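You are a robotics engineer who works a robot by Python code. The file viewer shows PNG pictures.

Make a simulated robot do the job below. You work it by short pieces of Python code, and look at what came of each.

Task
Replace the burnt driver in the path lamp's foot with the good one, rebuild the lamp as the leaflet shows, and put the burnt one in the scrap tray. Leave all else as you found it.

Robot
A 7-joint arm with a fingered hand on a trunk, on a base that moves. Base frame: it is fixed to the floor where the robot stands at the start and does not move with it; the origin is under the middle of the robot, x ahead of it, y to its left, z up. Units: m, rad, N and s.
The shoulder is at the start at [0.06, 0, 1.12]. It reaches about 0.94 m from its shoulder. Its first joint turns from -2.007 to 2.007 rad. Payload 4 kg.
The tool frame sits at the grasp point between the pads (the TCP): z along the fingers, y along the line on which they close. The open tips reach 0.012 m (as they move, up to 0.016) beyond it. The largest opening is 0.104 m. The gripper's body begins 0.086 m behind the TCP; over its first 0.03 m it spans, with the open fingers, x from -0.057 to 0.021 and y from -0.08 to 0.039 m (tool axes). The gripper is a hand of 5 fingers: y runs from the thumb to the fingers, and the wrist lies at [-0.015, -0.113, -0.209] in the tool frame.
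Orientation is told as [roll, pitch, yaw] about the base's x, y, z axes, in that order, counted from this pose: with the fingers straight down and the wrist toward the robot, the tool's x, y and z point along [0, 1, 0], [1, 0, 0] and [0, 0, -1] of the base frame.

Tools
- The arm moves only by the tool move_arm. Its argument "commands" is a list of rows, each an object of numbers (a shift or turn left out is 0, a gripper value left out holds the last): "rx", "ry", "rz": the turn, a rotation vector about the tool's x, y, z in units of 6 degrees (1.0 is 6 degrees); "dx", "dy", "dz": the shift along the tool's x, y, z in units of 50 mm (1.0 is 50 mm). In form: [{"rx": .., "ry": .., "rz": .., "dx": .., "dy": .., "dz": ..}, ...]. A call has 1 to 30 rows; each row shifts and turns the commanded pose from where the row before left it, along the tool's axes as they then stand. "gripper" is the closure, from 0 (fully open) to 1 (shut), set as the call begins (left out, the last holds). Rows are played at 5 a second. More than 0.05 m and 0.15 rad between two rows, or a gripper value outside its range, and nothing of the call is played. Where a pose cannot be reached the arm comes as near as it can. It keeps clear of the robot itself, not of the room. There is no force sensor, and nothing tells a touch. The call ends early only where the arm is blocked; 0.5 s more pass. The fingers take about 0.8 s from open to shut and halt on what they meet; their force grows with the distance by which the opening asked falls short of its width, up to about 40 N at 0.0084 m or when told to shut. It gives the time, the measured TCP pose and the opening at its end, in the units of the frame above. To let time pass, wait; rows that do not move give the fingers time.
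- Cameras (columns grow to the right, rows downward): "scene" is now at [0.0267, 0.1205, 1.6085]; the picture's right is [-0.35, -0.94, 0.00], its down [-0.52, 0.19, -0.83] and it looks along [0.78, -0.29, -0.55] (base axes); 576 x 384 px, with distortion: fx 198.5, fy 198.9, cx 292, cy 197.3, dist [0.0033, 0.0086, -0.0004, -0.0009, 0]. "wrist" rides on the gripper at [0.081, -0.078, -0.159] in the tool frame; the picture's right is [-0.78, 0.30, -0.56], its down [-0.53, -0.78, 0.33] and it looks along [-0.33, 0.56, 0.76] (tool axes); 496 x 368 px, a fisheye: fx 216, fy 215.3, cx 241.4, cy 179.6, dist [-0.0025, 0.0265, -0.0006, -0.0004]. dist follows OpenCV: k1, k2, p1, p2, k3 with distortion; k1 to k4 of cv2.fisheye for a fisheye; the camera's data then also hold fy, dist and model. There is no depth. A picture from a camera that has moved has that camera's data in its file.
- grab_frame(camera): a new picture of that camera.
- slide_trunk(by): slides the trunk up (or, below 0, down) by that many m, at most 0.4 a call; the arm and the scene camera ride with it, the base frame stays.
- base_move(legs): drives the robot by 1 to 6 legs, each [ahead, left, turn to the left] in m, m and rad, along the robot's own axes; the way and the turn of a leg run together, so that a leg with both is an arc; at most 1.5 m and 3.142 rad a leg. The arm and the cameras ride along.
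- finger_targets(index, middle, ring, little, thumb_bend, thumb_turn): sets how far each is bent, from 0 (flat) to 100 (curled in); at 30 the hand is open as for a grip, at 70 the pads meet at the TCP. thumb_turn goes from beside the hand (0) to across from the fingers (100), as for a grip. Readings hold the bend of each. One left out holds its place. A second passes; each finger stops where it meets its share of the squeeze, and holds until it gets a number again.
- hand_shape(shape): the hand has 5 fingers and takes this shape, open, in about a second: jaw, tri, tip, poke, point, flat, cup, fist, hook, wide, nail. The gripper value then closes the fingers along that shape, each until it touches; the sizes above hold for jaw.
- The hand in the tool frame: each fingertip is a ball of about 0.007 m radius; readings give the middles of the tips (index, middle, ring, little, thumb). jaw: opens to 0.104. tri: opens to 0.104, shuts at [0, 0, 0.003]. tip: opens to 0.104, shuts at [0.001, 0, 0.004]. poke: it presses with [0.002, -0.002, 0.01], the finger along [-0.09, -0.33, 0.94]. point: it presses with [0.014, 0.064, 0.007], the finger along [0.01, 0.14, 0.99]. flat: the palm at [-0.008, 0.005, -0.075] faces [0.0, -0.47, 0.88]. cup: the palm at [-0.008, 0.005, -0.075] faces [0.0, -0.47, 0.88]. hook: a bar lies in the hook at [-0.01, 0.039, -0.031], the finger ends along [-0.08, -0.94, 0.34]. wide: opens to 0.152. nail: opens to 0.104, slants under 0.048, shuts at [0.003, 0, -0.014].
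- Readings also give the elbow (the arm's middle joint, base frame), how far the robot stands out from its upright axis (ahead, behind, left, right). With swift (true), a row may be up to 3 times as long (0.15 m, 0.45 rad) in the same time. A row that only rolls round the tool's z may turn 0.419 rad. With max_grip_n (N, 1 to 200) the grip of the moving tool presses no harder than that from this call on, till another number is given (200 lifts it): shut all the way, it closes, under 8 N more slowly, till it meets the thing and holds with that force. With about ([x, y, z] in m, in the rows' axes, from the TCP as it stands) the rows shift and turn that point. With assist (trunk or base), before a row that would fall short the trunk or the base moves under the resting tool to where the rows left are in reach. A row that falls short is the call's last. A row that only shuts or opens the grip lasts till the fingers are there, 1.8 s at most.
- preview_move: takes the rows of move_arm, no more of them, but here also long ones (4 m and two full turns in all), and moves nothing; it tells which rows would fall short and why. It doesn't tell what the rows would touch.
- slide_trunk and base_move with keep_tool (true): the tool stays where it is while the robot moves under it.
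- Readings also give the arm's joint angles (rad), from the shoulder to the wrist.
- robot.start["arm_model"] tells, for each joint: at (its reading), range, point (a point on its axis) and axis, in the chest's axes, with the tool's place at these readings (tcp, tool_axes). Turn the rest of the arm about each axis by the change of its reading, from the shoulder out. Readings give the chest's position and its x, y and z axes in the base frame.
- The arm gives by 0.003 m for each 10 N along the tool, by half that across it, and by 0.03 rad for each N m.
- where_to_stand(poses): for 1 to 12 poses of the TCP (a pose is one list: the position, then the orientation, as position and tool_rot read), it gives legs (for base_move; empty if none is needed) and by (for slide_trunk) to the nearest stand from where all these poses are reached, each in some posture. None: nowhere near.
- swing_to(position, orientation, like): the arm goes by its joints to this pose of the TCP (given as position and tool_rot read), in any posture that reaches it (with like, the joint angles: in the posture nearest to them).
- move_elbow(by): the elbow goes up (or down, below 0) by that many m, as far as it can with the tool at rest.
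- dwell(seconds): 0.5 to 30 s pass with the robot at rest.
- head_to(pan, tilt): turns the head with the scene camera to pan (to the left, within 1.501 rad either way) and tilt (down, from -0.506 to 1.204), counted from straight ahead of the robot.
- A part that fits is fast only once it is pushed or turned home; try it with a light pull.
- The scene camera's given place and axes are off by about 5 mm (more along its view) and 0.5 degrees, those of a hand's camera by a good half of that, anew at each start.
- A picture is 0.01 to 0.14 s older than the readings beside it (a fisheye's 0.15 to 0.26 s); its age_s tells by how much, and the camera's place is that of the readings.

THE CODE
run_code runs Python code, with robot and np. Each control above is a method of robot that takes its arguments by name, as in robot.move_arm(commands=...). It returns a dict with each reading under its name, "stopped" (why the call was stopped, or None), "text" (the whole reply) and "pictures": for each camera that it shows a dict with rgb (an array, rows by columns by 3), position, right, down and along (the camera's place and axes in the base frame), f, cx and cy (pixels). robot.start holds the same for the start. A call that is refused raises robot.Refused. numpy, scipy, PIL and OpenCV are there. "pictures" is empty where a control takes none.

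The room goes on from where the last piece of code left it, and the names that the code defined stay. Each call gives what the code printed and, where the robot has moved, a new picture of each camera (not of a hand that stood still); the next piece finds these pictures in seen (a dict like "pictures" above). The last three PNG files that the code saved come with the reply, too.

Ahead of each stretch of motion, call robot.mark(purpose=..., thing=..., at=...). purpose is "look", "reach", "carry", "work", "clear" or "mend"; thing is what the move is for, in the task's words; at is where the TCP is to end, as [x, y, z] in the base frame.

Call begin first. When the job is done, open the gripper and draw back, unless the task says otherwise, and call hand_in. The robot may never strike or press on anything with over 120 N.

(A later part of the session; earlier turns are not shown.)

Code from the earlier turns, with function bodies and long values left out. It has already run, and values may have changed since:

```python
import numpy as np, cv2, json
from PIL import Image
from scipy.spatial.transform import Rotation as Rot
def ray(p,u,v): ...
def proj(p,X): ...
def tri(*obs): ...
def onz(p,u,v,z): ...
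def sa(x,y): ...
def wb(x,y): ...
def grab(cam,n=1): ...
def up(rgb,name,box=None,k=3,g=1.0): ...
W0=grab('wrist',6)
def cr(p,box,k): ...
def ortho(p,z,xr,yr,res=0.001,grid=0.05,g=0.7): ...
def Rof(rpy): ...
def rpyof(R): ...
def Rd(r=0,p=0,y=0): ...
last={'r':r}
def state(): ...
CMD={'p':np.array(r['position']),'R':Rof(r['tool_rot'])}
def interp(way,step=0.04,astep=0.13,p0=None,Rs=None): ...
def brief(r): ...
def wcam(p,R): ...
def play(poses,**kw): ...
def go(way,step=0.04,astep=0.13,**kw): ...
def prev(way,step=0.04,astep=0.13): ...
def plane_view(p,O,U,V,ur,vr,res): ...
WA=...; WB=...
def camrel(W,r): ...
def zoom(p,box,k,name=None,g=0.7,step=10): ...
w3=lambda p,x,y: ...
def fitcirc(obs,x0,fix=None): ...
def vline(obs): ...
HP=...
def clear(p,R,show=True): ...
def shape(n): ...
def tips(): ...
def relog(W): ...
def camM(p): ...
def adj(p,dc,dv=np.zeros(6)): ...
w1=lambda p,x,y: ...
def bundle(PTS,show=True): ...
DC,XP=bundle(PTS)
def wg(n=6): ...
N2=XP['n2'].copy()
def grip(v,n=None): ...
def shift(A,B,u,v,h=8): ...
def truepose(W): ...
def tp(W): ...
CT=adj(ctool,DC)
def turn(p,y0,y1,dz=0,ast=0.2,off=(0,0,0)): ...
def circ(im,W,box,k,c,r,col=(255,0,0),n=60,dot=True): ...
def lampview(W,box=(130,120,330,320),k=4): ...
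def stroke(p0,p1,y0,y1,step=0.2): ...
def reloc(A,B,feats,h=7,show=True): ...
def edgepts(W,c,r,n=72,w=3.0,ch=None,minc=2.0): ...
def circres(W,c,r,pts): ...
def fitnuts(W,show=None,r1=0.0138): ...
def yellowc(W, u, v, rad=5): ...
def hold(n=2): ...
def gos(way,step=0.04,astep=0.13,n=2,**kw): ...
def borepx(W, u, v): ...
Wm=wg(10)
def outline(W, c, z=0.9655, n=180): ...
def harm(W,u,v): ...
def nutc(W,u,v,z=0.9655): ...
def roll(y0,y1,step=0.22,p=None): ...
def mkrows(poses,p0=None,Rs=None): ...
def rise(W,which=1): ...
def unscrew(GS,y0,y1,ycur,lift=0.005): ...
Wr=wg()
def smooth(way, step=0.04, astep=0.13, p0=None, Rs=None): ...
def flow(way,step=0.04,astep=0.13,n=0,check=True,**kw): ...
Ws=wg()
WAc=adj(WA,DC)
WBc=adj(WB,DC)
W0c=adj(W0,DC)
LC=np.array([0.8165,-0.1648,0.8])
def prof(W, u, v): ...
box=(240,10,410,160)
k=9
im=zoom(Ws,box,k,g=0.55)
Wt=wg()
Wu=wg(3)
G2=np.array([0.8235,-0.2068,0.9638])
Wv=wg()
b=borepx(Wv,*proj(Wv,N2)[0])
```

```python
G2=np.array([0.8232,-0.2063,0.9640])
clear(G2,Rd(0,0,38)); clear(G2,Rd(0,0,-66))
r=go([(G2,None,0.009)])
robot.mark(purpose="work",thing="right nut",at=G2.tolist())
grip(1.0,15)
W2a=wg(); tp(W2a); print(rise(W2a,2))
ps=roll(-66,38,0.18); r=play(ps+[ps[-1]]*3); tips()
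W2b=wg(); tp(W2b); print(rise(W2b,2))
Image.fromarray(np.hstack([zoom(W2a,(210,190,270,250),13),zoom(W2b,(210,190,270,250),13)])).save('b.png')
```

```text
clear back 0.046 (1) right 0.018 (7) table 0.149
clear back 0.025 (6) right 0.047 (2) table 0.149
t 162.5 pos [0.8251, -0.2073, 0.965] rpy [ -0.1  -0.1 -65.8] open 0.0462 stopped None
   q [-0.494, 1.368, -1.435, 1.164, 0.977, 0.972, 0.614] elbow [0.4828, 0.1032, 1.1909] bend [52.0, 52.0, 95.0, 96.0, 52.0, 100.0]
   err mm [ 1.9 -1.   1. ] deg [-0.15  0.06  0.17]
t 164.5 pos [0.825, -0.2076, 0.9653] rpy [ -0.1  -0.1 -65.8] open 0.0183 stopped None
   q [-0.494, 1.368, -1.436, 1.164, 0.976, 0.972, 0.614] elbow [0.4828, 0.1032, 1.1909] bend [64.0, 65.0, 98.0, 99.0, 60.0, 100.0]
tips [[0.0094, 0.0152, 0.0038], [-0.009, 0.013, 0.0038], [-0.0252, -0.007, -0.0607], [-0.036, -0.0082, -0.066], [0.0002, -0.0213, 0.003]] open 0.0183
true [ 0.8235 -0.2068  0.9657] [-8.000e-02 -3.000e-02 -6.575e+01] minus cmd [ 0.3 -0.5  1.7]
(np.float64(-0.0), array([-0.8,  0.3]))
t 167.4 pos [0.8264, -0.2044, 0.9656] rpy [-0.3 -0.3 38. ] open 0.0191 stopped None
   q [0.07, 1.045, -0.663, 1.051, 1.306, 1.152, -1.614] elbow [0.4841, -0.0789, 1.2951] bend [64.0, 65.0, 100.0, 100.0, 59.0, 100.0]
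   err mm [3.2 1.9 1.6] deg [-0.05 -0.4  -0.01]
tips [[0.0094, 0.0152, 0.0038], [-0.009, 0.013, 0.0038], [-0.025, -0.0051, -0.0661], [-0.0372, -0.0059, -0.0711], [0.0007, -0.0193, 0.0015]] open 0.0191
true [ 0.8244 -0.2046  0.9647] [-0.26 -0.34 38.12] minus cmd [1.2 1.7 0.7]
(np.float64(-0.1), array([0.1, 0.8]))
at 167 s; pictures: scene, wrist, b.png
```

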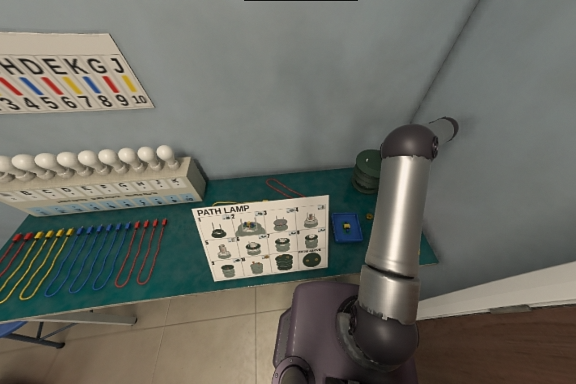

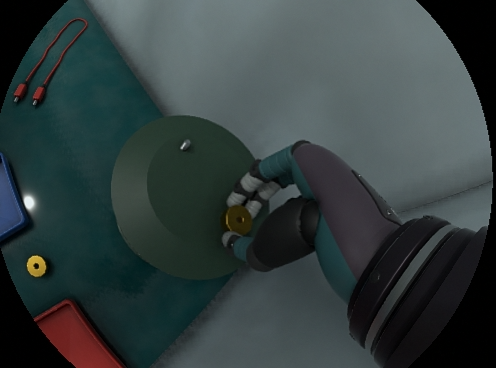

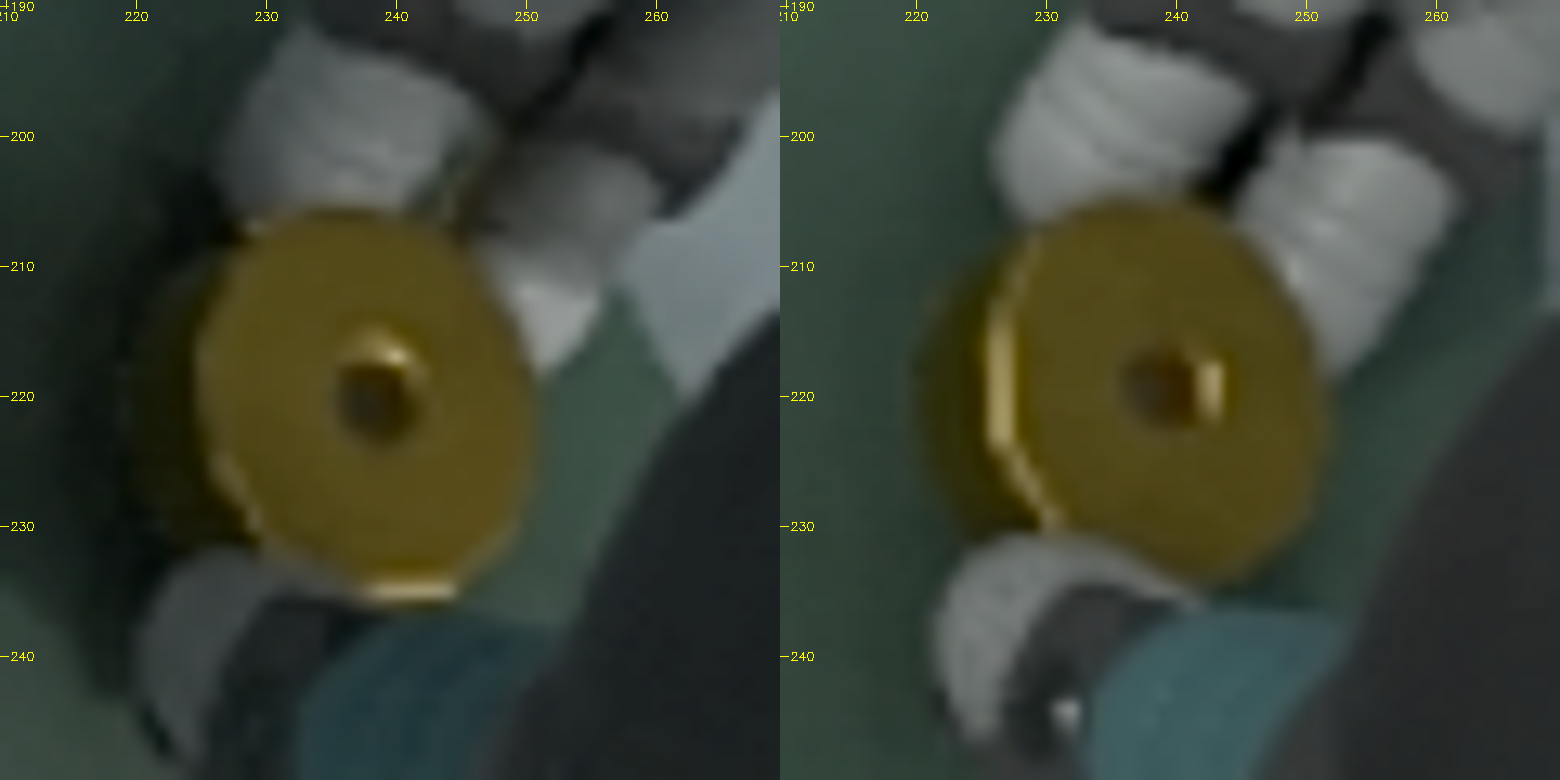

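```python
NC2=np.array([0.8232,-0.2060,0.9655])
off=np.array([0.014,0.063,0.0]); Rp=Rd(0,0,5)
def tcp_for(ball,R,off): return np.array(ball)-R@np.array(off)
start=tcp_for(NC2+[0.0,0.028,0.028],Rp,off)
robot.mark(purpose="reach",thing="right nut",at=start.tolist())
ps=hold(2)+smooth([(G2+[0,0,0.02],Rd(0,0,35),0.015),(start,Rp)])
r=play(ps,gripper=0.55)
shape('point')
r=play(hold(1))
W2c=wg(); tp(W2c); up(W2c['rgb'],'a.png',(130,90,370,310),6,0.6)
```

```text
t 170.5 pos [0.7616, -0.1959, 0.9944] rpy [ 0.1 -0.4  4.8] open 0.0479 stopped None
   q [-0.211, 0.784, -0.819, 1.553, 1.353, 0.757, -1.306] elbow [0.4261, -0.005, 1.3671] bend [52.0, 52.0, 95.0, 96.0, 51.0, 100.0]
   err mm [-0.1  1.5  0.9] deg [ 0.15 -0.39 -0.19]
point 0.0 [26.0, 96.0, 98.0, 97.0, 99.0, 61.0] [[0.0143, 0.0677, -0.002], [-0.0105, -0.0083, -0.0521], [-0.0255, -0.0108, -0.0603], [-0.0364, -0.0095, -0.0625], [0.0184, 0.0311, -0.0253]]
t 172.4 pos [0.7617, -0.1956, 0.9947] rpy [ 0.1 -0.3  4.8] open 0.0 stopped None
   q [-0.213, 0.784, -0.82, 1.552, 1.349, 0.757, -1.304] elbow [0.4193, -0.0082, 1.3706] bend [28.0, 100.0, 100.0, 100.0, 99.0, 85.0]
   err mm [0.  1.8 1.2] deg [ 0.08 -0.28 -0.19]
true [ 0.7609 -0.1958  0.9946] [ 0.1  -0.3   4.82] minus cmd [-0.8  1.6  1.1]
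at 172 s; pictures: scene, wrist, a.png
```

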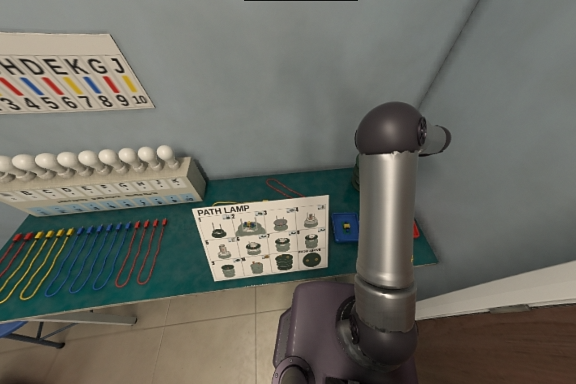

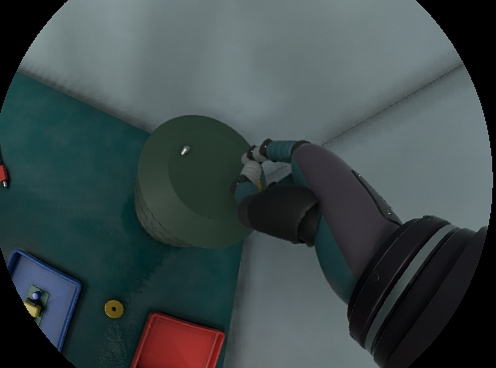

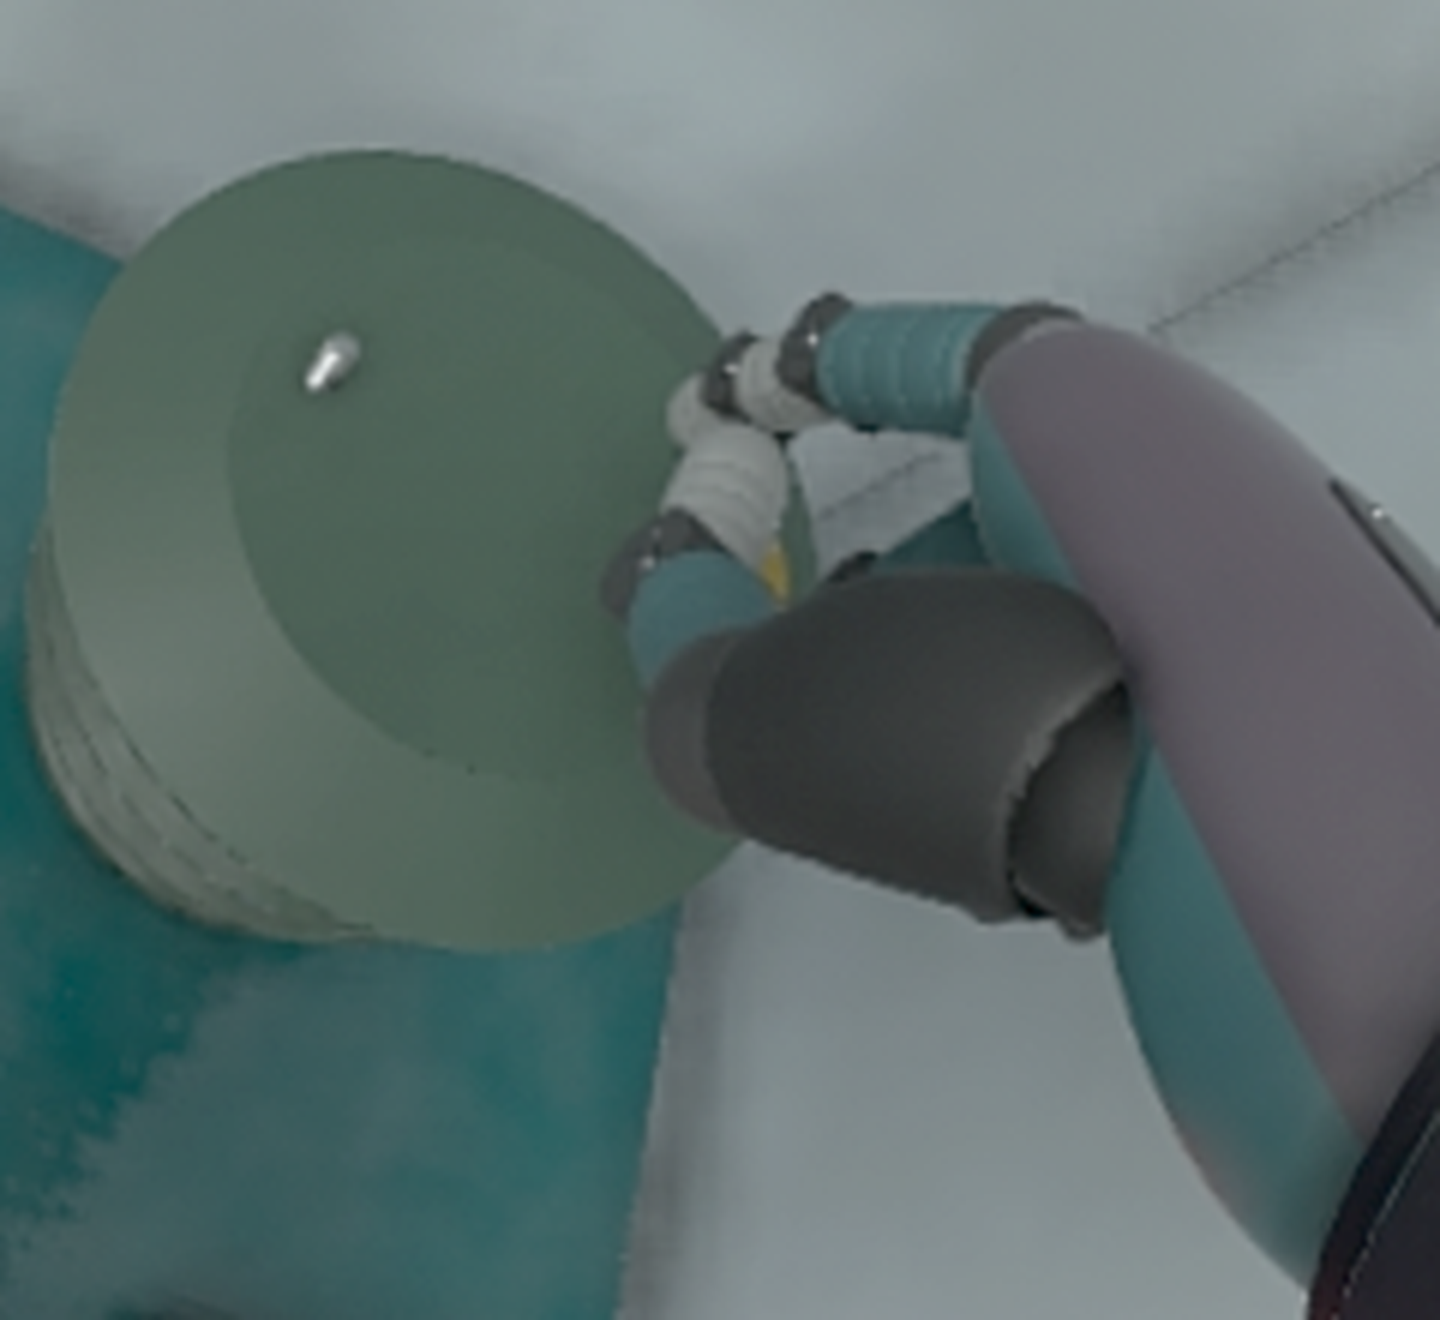

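```python
tips()
ft=np.array(last['r']['fingertips'][0]); print(proj(CT,ft))
off=np.array([0.0143,0.0640,0.0]) if abs(ft[1]-0.064)<0.0015 else ft
print(off)
bias=np.array([-0.0002,0.0013,0.0008])
def orbit(C,a0,turns,rad,z0,z1,R,off,nper=16,rin=0.027):
    ps=[]; n=int(round(abs(turns)*nper)); sg=np.sign(turns)
    for i in range(1,n+3):
        a=a0+sg*2*np.pi*i/nper
        rr=rad+(rin-rad)*(0.4 if i==1 else 0.5 if i==n+1 else 1 if i==n+2 else 0)
        ps.append((tcp_for(np.array([C[0]+rr*np.cos(a),C[1]+rr*np.sin(a),z0+(z1-z0)*min(1,i/n)])-bias,R,off),R))
    return ps
robot.mark(purpose="work",thing="right nut",at=tcp_for(NC2+[0,-0.027,0],Rp,off).tolist())
ps=interp([(tcp_for(np.array([NC2[0],NC2[1]+0.027,0.9612])-bias,Rp,off),Rp,0.012)])+orbit(NC2,np.pi/2,1.0,0.0185,0.9612,0.9620,Rp,off)[:-2]
print(min(clear(p,R,False) for p,R in ps))
r=play(ps); tips()
W2d=wg(); tp(W2d); up(W2d['rgb'],'a.png',(150,90,330,290),6,0.6)
```

```text
tips [[0.0137, 0.0631, 0.0001], [-0.0106, -0.0078, -0.0572], [-0.0256, -0.0102, -0.0616], [-0.0369, -0.01, -0.0674], [0.0184, 0.0314, -0.0273]] open 0.0
[[247.09610952 158.75049854]]
[0.0143 0.064  0.    ]
0.031191301722282933
t 176.8 pos [0.7624, -0.2064, 0.9634] rpy [ 0.1 -0.2  4.9] open 0.0 stopped None
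   q [-0.162, 0.838, -0.778, 1.553, 1.431, 0.74, -1.398] elbow [0.4392, -0.018, 1.3546] bend [30.0, 100.0, 100.0, 100.0, 98.0, 87.0]
   err mm [1.5 2.2 2.2] deg [ 0.07 -0.17 -0.07]
tips [[0.0167, 0.0601, 0.0012], [-0.0106, -0.0078, -0.0572], [-0.0236, -0.0088, -0.0636], [-0.0369, -0.01, -0.0674], [0.0184, 0.0314, -0.0273]] open 0.0
true [ 0.7609 -0.2055  0.9622] [ 0.15 -0.26  4.93] minus cmd [-0.   3.1  1. ]
at 177 s; pictures: scene, wrist, a.png
```

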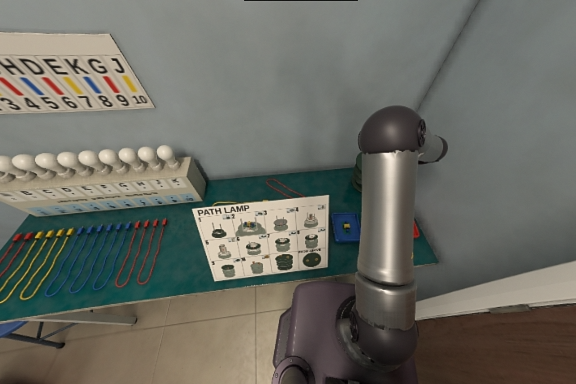

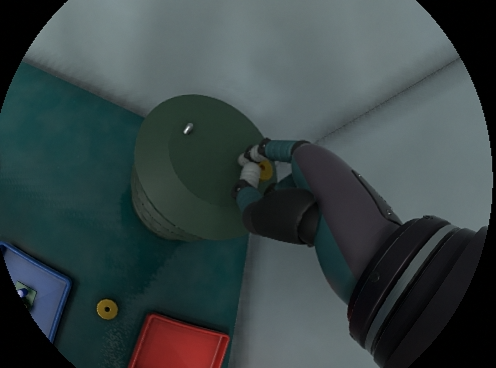

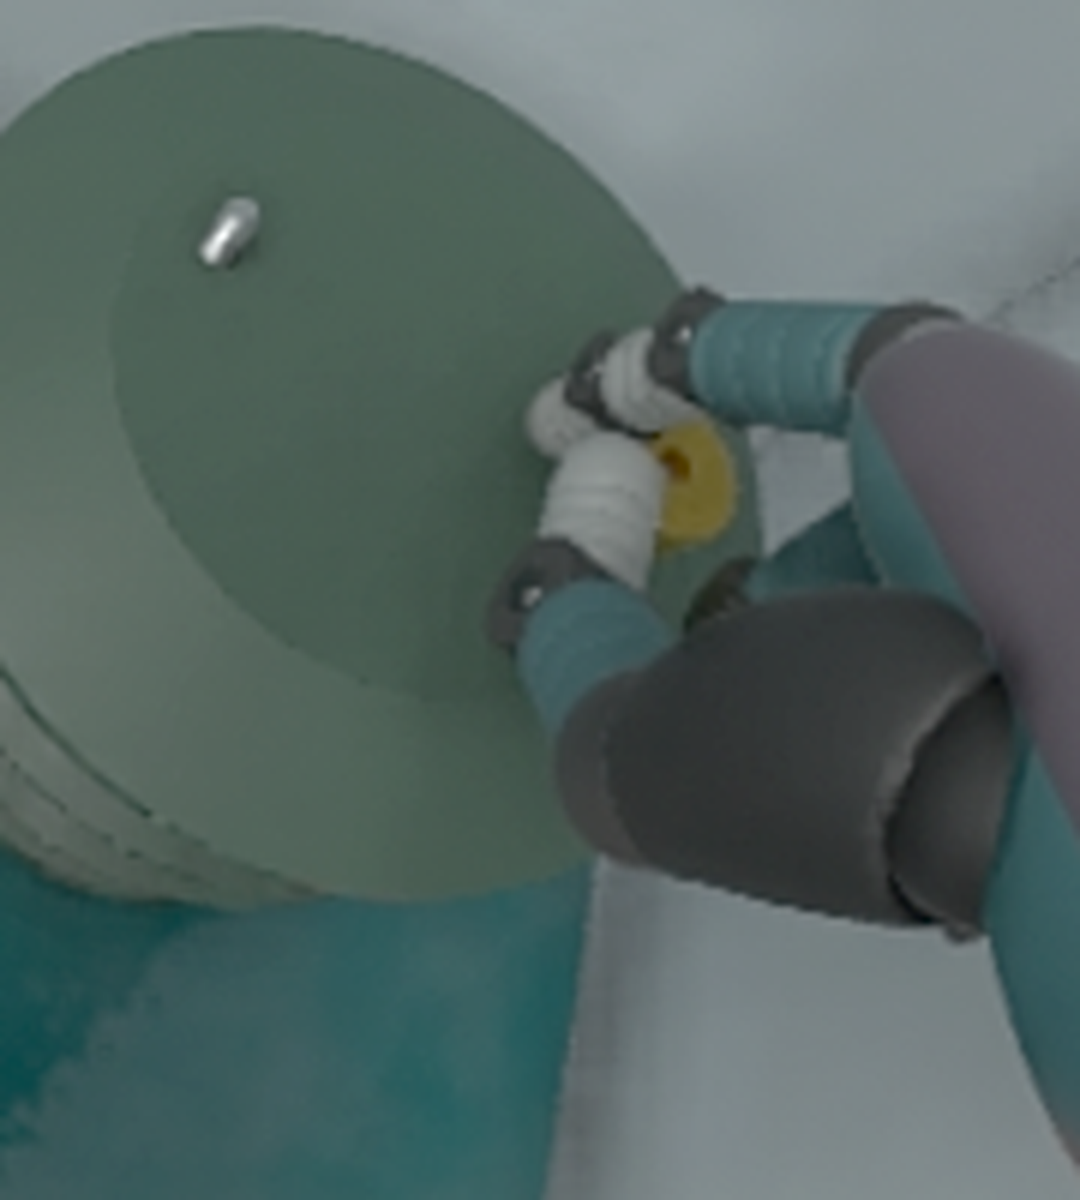

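```python
robot.mark(purpose="work",thing="right nut",at=tcp_for(NC2+[0,-0.027,0],Rp,off).tolist())
ps=orbit(NC2,np.pi/2,1.5,0.0185,0.9620,0.9630,Rp,off,rin=0.0185)[:-2]
r=play(ps+[ps[-1]]*3); tips()
W2e=wg(); tp(W2e); up(W2e['rgb'],'a.png',(150,90,330,290),6,0.6)
print(proj(W2e,NC2)); x=fitnuts(W2e)
```

```text
t 182.4 pos [0.7612, -0.2433, 0.9624] rpy [ 0.1 -0.2  4.8] open 0.0959 stopped None
   q [-0.073, 0.864, -0.768, 1.501, 1.421, 0.785, -1.424] elbow [0.4438, -0.0383, 1.348] bend [29.0, 100.0, 100.0, 100.0, 98.0, 87.0]
   err mm [0.3 2.3 0.2] deg [ 0.07 -0.17 -0.19]
tips [[0.0124, 0.0619, 0.0009], [-0.0106, -0.0078, -0.0572], [-0.0236, -0.0088, -0.0636], [-0.0369, -0.01, -0.0674], [0.0184, 0.0314, -0.0273]] open 0.0959
true [ 0.7587 -0.2441  0.9607] [ 0.04 -0.14  4.96] minus cmd [-2.2  1.5 -1.5]
[[236.64365399 143.15406253]]
cap [ 0.8154 -0.1644  0.9393  0.0571] inl 117 / 175
at 182 s; pictures: scene, wrist, a.png
```

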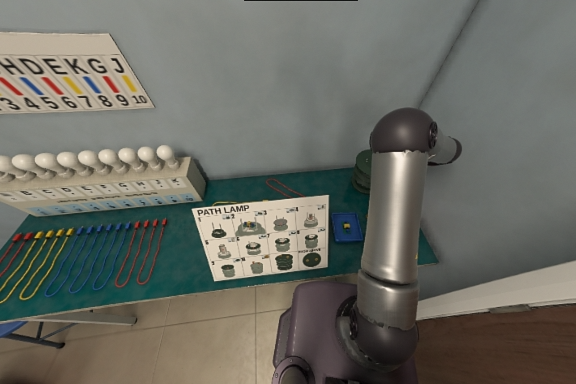

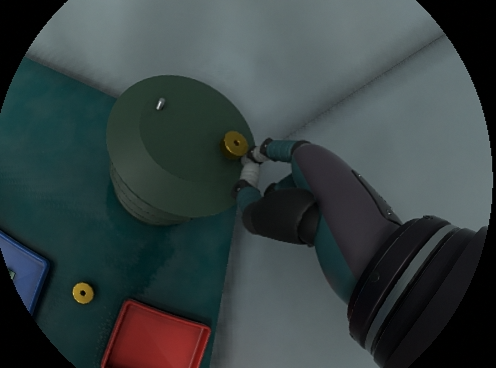

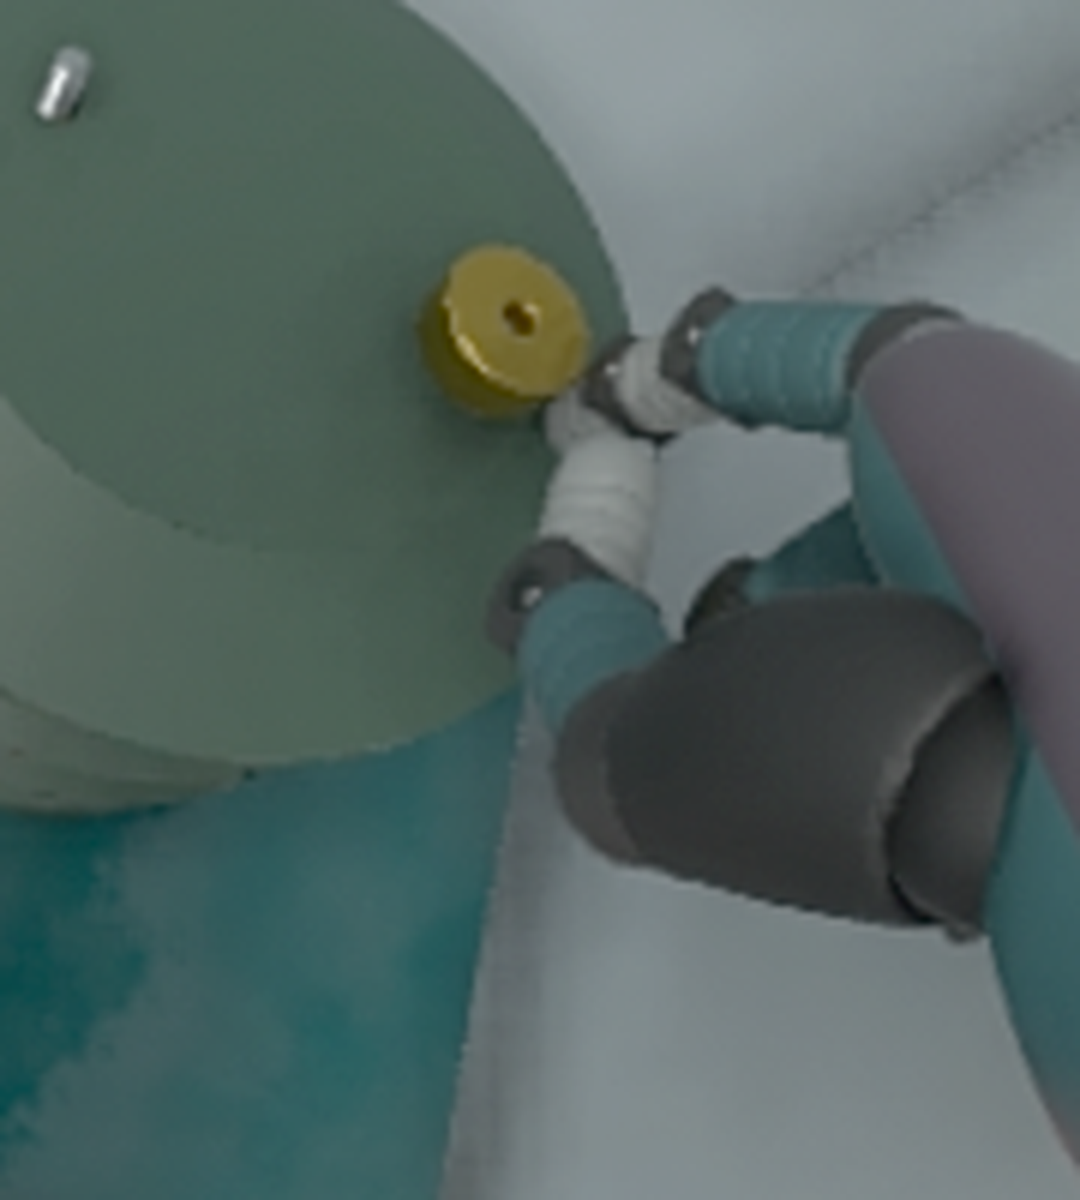

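```python
def rise(W,which=1,px=(240,218),outl=False):
    import io,contextlib
    with contextlib.redirect_stdout(io.StringIO()): x=fitnuts(W)
    b=borepx(W,*px)
    if outl: b=proj(W,nutc(W,*b,x[2]+0.026)[0])[0]
    o,d=ray(W,*b)
    ax=x[:2]+np.array([-0.0068,0.0415])*(1 if which==1 else -1)
    t=(ax-o[:2])@d[:2]/(d[:2]@d[:2]); X=o+t*d
    return round((X[2]-x[2]-0.026)*1000,1),((X[:2]-ax)*1000).round(1)
for nm,W,px in [('now',W2e,(236.3,142.7)),('WB',WBc,(238.7,167.4)),('Wv',Wv,(228.4,223.6)),('Wm',Wm,(266,305)),('Wr',Wr,(254,290))]:
    print(nm,rise(W,2,px),rise(W,2,px,True))
print(harm(W2e,236.1,142.8))
zoom(W2e,(210,120,265,175),18,'a.png',0.6);
```

```text
now (np.float64(0.7), array([0.2, 1. ])) (np.float64(1.0), array([0.2, 0.8]))
WB (np.float64(1.4), array([0.1, 0.3])) (np.float64(1.6), array([0. , 0.1]))
Wv (np.float64(0.5), array([-1.2,  0.5])) (np.float64(-0.0), array([-0.8,  0.4]))
Wm (np.float64(0.5), array([0.1, 0.1])) (np.float64(0.6), array([0. , 0.1]))
Wr (np.float64(-0.2), array([0.1, 0.3])) (np.float64(-0.2), array([0.1, 0.2]))
8:0.06@31.6 10:0.02@24.2 12:0.10@ 1.5 14:0.07@23.0 16:0.09@ 6.7 18:0.04@ 5.2 20:0.05@16.6 24:0.04@ 2.4
at 182 s; pictures: a.png
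```

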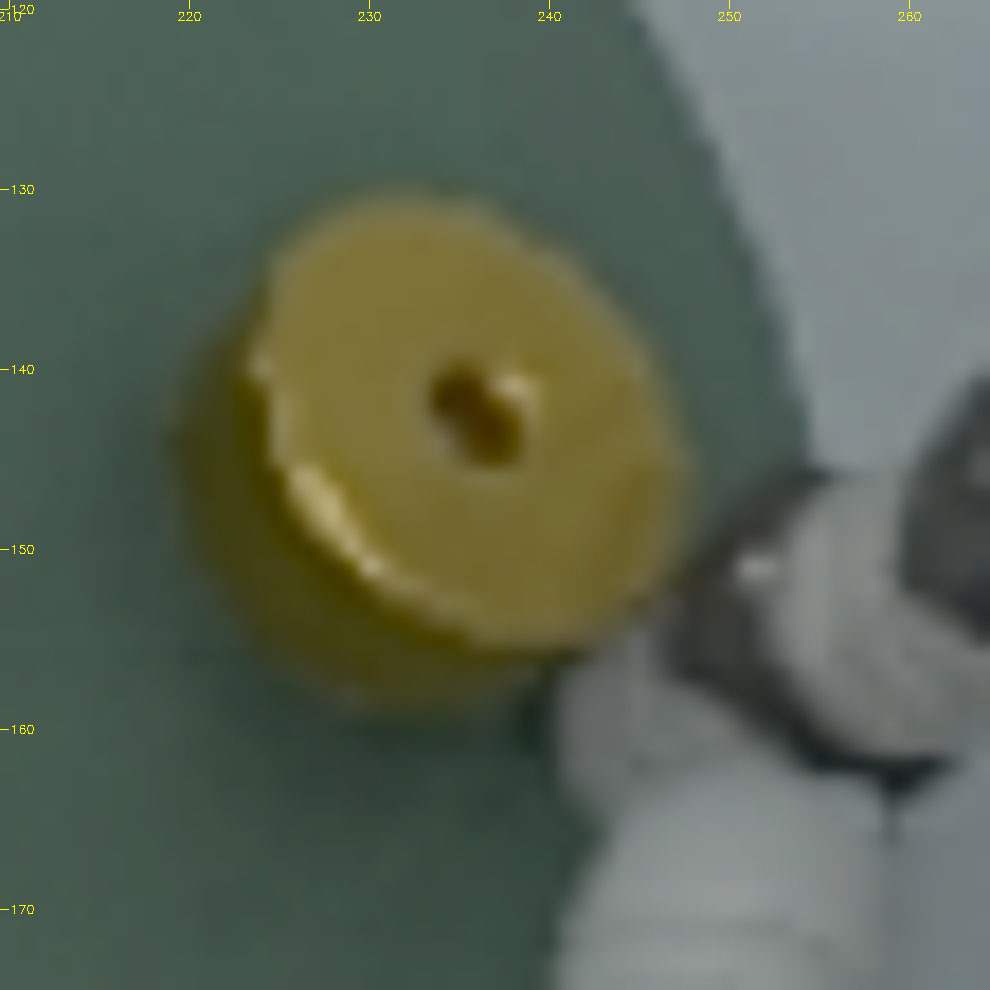

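```python
robot.mark(purpose="work",thing="right nut",at=tcp_for(NC2+[0,-0.016,0],Rp,off).tolist())
off2=np.array([0.0143,0.0625,0.0008])
ps=orbit(NC2,1.5*np.pi,2.0,0.0155,0.9620,0.9630,Rp,off2,rin=0.0155)[:-2]
ps+=[(tcp_for(np.array([NC2[0],NC2[1]-0.0185,0.963])-bias,Rp,off),Rp)]
r=play(ps[:12]); tips(); r=play(ps[12:]+[ps[-1]]*3); tips()
W2f=wg(); tp(W2f)
print(rise(W2f,2,(236.3,142.7)),rise(W2f,2,(236.3,142.7),True))
for nm,u,v,h in [('nut',236,143,7),('rod1',161,103,7),('capL',108,130,8),('capT',165,76,8),('nut1 on bench',83,293,12)]: print(nm,shift(W2e,W2f,u,v,h))
print(harm(W2f,*borepx(W2f,236.1,142.8)))
Image.fromarray(np.hstack([zoom(W,(140,80,265,175),6.4,g=0.6) for W in (W2e,W2f)])).save('a.png')
```

```text
t 185.4 pos [0.7463, -0.2268, 0.9622] rpy [ 0.1 -0.1  4.9] open 0.0959 stopped None
   q [-0.119, 0.822, -0.77, 1.58, 1.435, 0.756, -1.454] elbow [0.4356, -0.0281, 1.3579] bend [32.0, 100.0, 100.0, 100.0, 98.0, 87.0]
   err mm [-0.6  0.2 -0.2] deg [ 0.07 -0.11 -0.13]
tips [[0.0132, 0.0581, 0.0011], [-0.0106, -0.0078, -0.0572], [-0.0236, -0.0088, -0.0636], [-0.0369, -0.01, -0.0674], [0.0184, 0.0314, -0.0273]] open 0.0959
t 190.5 pos [0.7627, -0.2445, 0.9602] rpy [ 0.1 -0.2  4.9] open 0.0 stopped None
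   q [-0.075, 0.873, -0.777, 1.492, 1.428, 0.794, -1.421] elbow [0.4485, -0.0419, 1.3447] bend [28.0, 100.0, 100.0, 100.0, 98.0, 87.0]
   err mm [ 1.8  1.1 -2. ] deg [ 0.08 -0.22 -0.13]
tips [[0.0136, 0.0626, -0.0003], [-0.0106, -0.0078, -0.0572], [-0.0236, -0.0088, -0.0636], [-0.0369, -0.01, -0.0674], [0.0184, 0.0314, -0.0273]] open 0.0
true [ 0.7611 -0.2447  0.9606] [ 0.15 -0.16  4.88] minus cmd [ 0.2  0.9 -1.6]
(np.float64(1.9), array([0.2, 0.9])) (np.float64(2.2), array([0.2, 0.8]))
nut (array([-1.15, -1.05]), 0.023)
rod1 (array([-2.55, -0.57]), 0.019)
capL (array([-2.23, -3.54]), 0.045)
capT (array([-1.69, -0.74]), 0.005)
nut1 on bench (array([-2.15,  0.65]), 0.01)
8:0.13@24.4 10:0.01@12.8 12:0.12@23.2 14:0.06@ 0.3 16:0.02@ 2.2 18:0.05@12.8 20:0.03@ 0.3 24:0.05@ 7.4
at 190 s; pictures: scene, wrist, a.png
```

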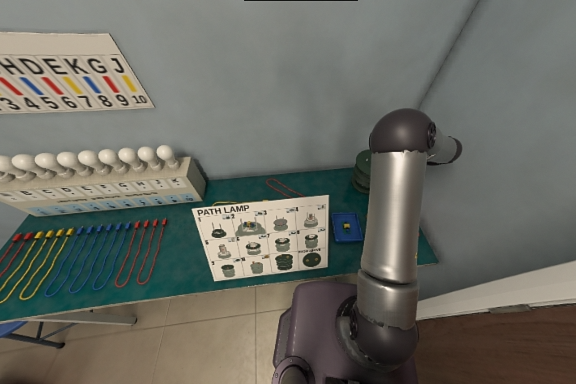

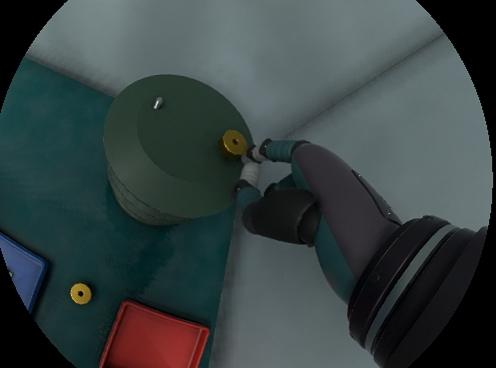

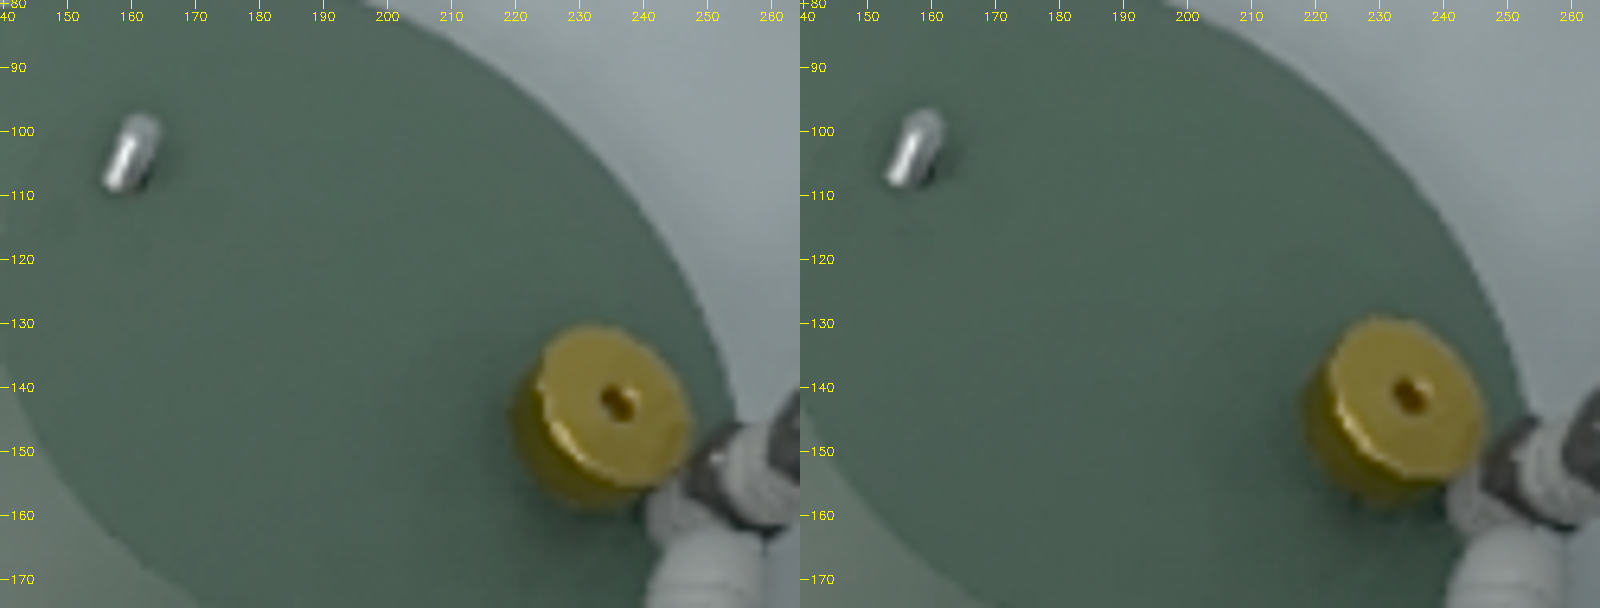

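```python
robot.mark(purpose="work",thing="right nut",at=tcp_for(NC2+[0,-0.0185,0],Rp,off).tolist())
ps=orbit(NC2,1.5*np.pi,2.0,0.0152,0.9632,0.9640,Rp,off2,rin=0.0152,nper=13)[:-2]
ps+=[(tcp_for(np.array([NC2[0],NC2[1]-0.0195,0.964])-bias,Rp,off),Rp)]
r=play(ps+[ps[-1]]*3); tips()
W2g=wg(); tp(W2g)
print(rise(W2g,2,(235,142)),rise(W2g,2,(235,142),True))
for nm,u,v,h in [('nut',235,142,7),('rod1',158,102,7),('capT',165,76,8)]: print(nm,shift(W2f,W2g,u,v,h))
Image.fromarray(np.hstack([zoom(W,(140,80,265,175),6.4,g=0.6) for W in (W2f,W2g)])).save('a.png')
```

```text
t 196.5 pos [0.7618, -0.2454, 0.9612] rpy [ 0.1 -0.2  4.9] open 0.0962 stopped None
   q [-0.065, 0.864, -0.761, 1.494, 1.415, 0.785, -1.421] elbow [0.4453, -0.0442, 1.3455] bend [29.0, 100.0, 100.0, 100.0, 98.0, 87.0]
   err mm [ 0.9  1.2 -2. ] deg [ 0.08 -0.22 -0.13]
tips [[0.0136, 0.0626, -0.0003], [-0.0106, -0.0078, -0.0572], [-0.0236, -0.0088, -0.0636], [-0.0369, -0.01, -0.0674], [0.0184, 0.0314, -0.0273]] open 0.0962
true [ 0.7605 -0.2461  0.9616] [ 0.11 -0.22  4.87] minus cmd [-0.4  0.5 -1.6]
(np.float64(3.3), array([0.2, 0.9])) (np.float64(3.5), array([0.2, 0.8]))
nut (array([ 0.72, -0.4 ]), 0.029)
rod1 (array([0.22, 0.22]), 0.013)
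capT (array([-0.37,  0.28]), 0.005)
at 197 s; pictures: scene, wrist, a.png
```

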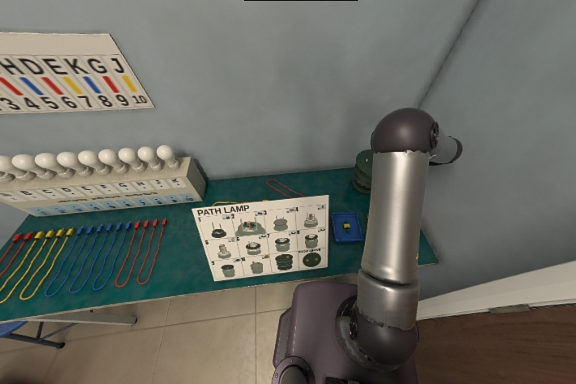

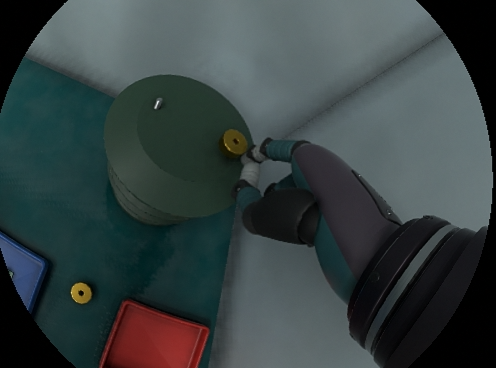

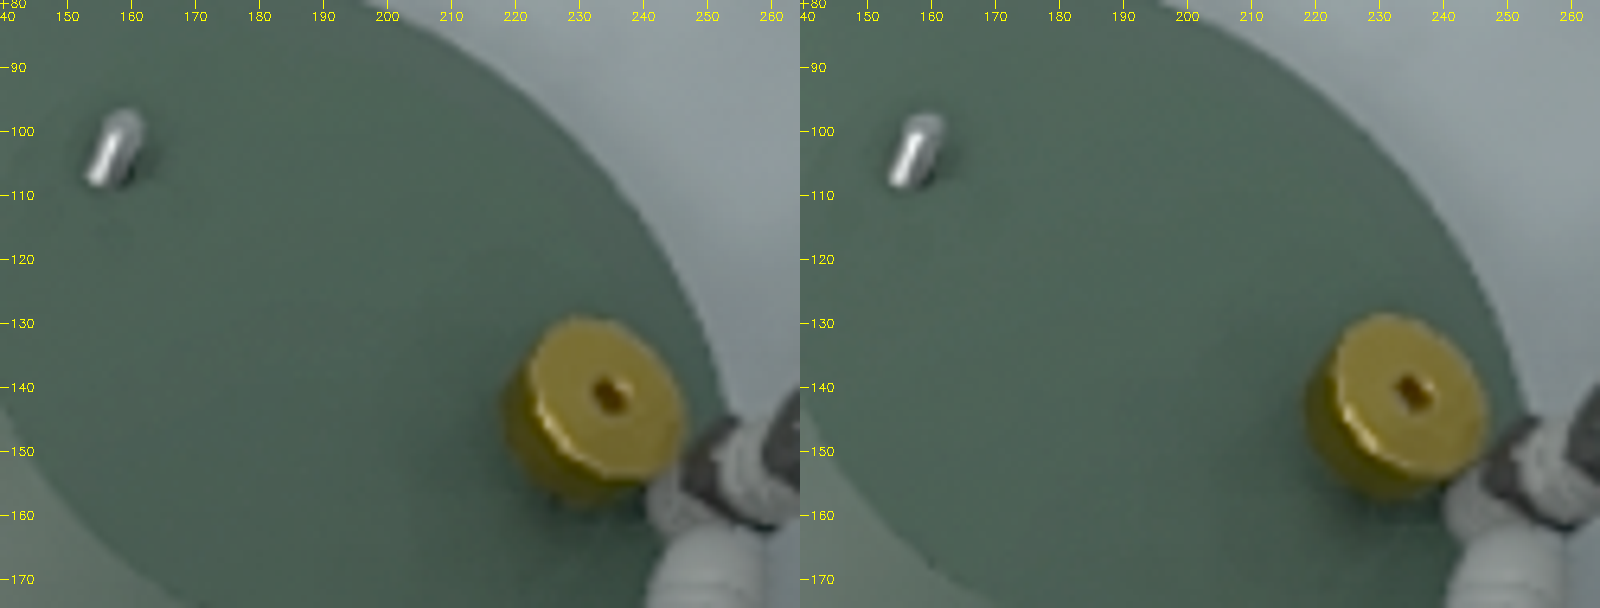

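```python
G2=np.array([0.8232,-0.2063,0.9665])
robot.mark(purpose="reach",thing="right nut",at=G2.tolist())
p=CMD['p'].copy()
r=flow([(p+[0,-0.004,0.012],Rp,0.012),(p+[0.02,0.005,0.03],Rd(0,0,-10)),(G2+[0,0,0.028],Rd(0,0,-35))])
shape('tri')
r=play(hold(1)+interp([(G2,None,0.01)]),gripper=0.55)
robot.mark(purpose="work",thing="right nut",at=(G2+[0,0,0.006]).tolist())
grip(1.0,12)
W2h=wg(4); print(rise(W2h,2))
ps=roll(-35,-5,0.19)+stroke(G2,G2+[-0.0005,-0.001,0.006],-5,36,0.145); r=play(ps+[ps[-1]]*3); tips()
W2i=wg(4); tp(W2i); print(rise(W2i,2))
Image.fromarray(np.hstack([zoom(W2h,(210,190,270,250),13),zoom(W2i,(210,190,270,250),13)])).save('b.png')
```

```text
t 198.5 pos [0.824, -0.2062, 0.9939] rpy [  0.2  -0.1 -35.3] open 0.0962 stopped None
   q [-0.44, 1.101, -1.183, 1.321, 1.115, 0.712, -0.168] elbow [0.4644, 0.0727, 1.2811] bend [29.0, 100.0, 100.0, 100.0, 98.0, 87.0]
   err mm [ 0.8  0.1 -0.6] deg [ 0.15 -0.18 -0.29]
tri 0.0969 [31.0, 34.0, 95.0, 96.0, 32.0, 97.0] [[0.0089, 0.058, 0.0031], [-0.0098, 0.0528, 0.0052], [-0.0245, -0.008, -0.0545], [-0.0361, -0.0091, -0.0618], [0.0006, -0.057, 0.0036]]
t 201.8 pos [0.8237, -0.206, 0.9646] rpy [  0.1  -0.1 -35.3] open 0.0472 stopped None
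   q [-0.429, 1.127, -1.136, 1.339, 1.141, 0.656, -0.188] elbow [0.4675, 0.0714, 1.2717] bend [52.0, 52.0, 95.0, 96.0, 51.0, 100.0]
   err mm [ 0.5  0.3 -1.9] deg [ 0.06 -0.11 -0.29]
t 203.5 pos [0.8234, -0.2061, 0.9645] rpy [  0.1  -0.1 -35.3] open 0.0219 stopped None
   q [-0.429, 1.127, -1.136, 1.339, 1.141, 0.656, -0.188] elbow [0.4675, 0.0714, 1.2717] bend [63.0, 63.0, 97.0, 98.0, 61.0, 100.0]
tips [[0.0091, 0.0173, 0.0037], [-0.0083, 0.0166, 0.004], [-0.0249, -0.0062, -0.0583], [-0.0362, -0.0084, -0.0644], [-0.0001, -0.0196, 0.003]] open 0.0219
(np.float64(2.6), array([-0.6, -0.1]))
t 206.1 pos [0.8241, -0.2066, 0.9681] rpy [-0.2 -0.1 35.8] open 0.0196 stopped None
   q [0.075, 1.023, -0.637, 1.07, 1.278, 1.119, -1.581] elbow [0.4766, -0.0865, 1.3035] bend [62.0, 64.0, 100.0, 100.0, 62.0, 100.0]
   err mm [ 1.4  0.7 -4.4] deg [-0.07 -0.19 -0.25]
tips [[0.0085, 0.0178, 0.0045], [-0.0083, 0.0155, 0.0032], [-0.0254, -0.0034, -0.0663], [-0.0367, -0.0051, -0.0713], [0.0005, -0.0181, 0.0023]] open 0.0196
true [ 0.8237 -0.2077  0.9682] [-1.000e-02 -2.100e-01  3.572e+01] minus cmd [ 1.  -0.4 -4.3]
(np.float64(3.3), array([0.1, 0.5]))
at 206 s; pictures: scene, wrist, b.png
```

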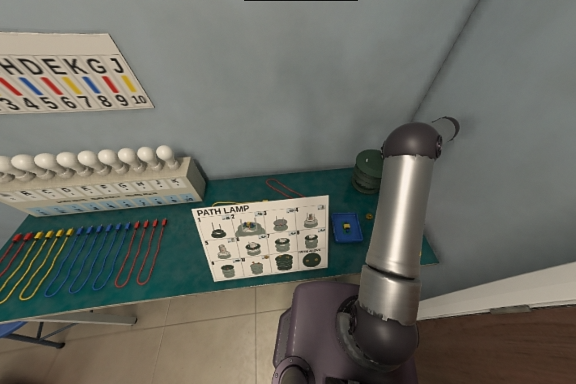

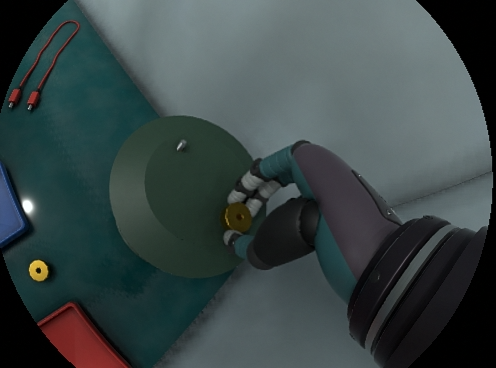

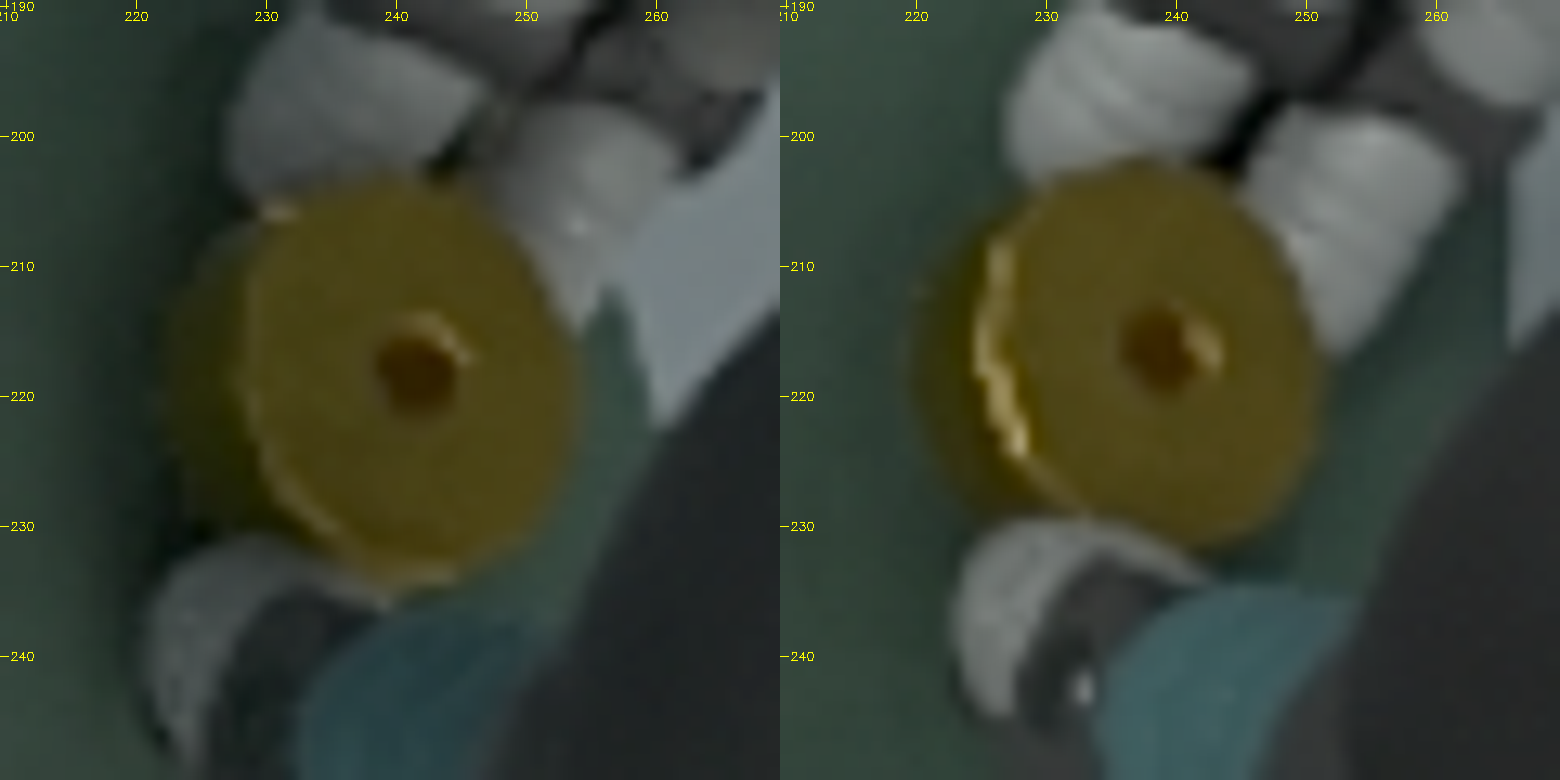

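```python
def unscrew(GS,y0,y1,ycur,lift=0.006):
    r=play([(GS,CMD['R'])]*2+roll(ycur,y0,p=GS),gripper=0.55)
    grip(1.0,12)
    Wa_=wg(4)
    ps=roll(y0,y1-55,0.19)+stroke(GS,GS+[-0.0005,-0.0005,lift],y1-55,y1,0.145); ps+=[ps[-1]]*3
    r=play(ps)
    Wb_=wg(4); p,R=tp(Wb_)
    return Wa_,Wb_
G2=np.array([0.8232,-0.2063,0.9672])
robot.mark(purpose="work",thing="right nut",at=(G2+[0,0,0.006]).tolist())
W2h,W2i=unscrew(G2,-66,38,36); print(rise(W2h,2),rise(W2i,2))
Image.fromarray(np.hstack([zoom(W2h,(210,190,270,250),13),zoom(W2i,(210,190,270,250),13)])).save('b.png')
```

```text
t 208.9 pos [0.8248, -0.2059, 0.9674] rpy [  0.   -0.1 -66.2] open 0.0464 stopped None
   q [-0.492, 1.361, -1.424, 1.161, 0.958, 0.97, 0.632] elbow [0.483, 0.1003, 1.1937] bend [52.0, 52.0, 95.0, 96.0, 51.0, 100.0]
   err mm [1.6 0.4 0.2] deg [-0.1  -0.05 -0.18]
t 210.6 pos [0.8246, -0.2062, 0.9672] rpy [  0.   -0.1 -66.1] open 0.019 stopped None
   q [-0.492, 1.361, -1.422, 1.161, 0.958, 0.97, 0.63] elbow [0.4827, 0.1004, 1.1961] bend [64.0, 64.0, 97.0, 98.0, 60.0, 100.0]
tips [[0.0083, 0.0148, 0.0039], [-0.0093, 0.0157, 0.0041], [-0.0251, -0.0071, -0.0579], [-0.0359, -0.0078, -0.0647], [-0.0003, -0.0218, 0.0037]] open 0.019
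t 213.7 pos [0.8237, -0.2048, 0.9693] rpy [ 0.  -0.3 37.9] open 0.0188 stopped None
   q [0.087, 1.023, -0.62, 1.056, 1.265, 1.134, -1.602] elbow [0.4799, -0.0851, 1.3009] bend [63.0, 63.0, 100.0, 100.0, 60.0, 100.0]
   err mm [ 1.   2.  -3.9] deg [ 0.21 -0.27 -0.13]
true [ 0.8228 -0.2061  0.9679] [-0.18 -0.35 37.68] minus cmd [ 0.1  0.7 -5.3]
(np.float64(3.3), array([-0.7,  0.3])) (np.float64(3.2), array([0.1, 0.9]))
at 214 s; pictures: scene, wrist, b.png
```

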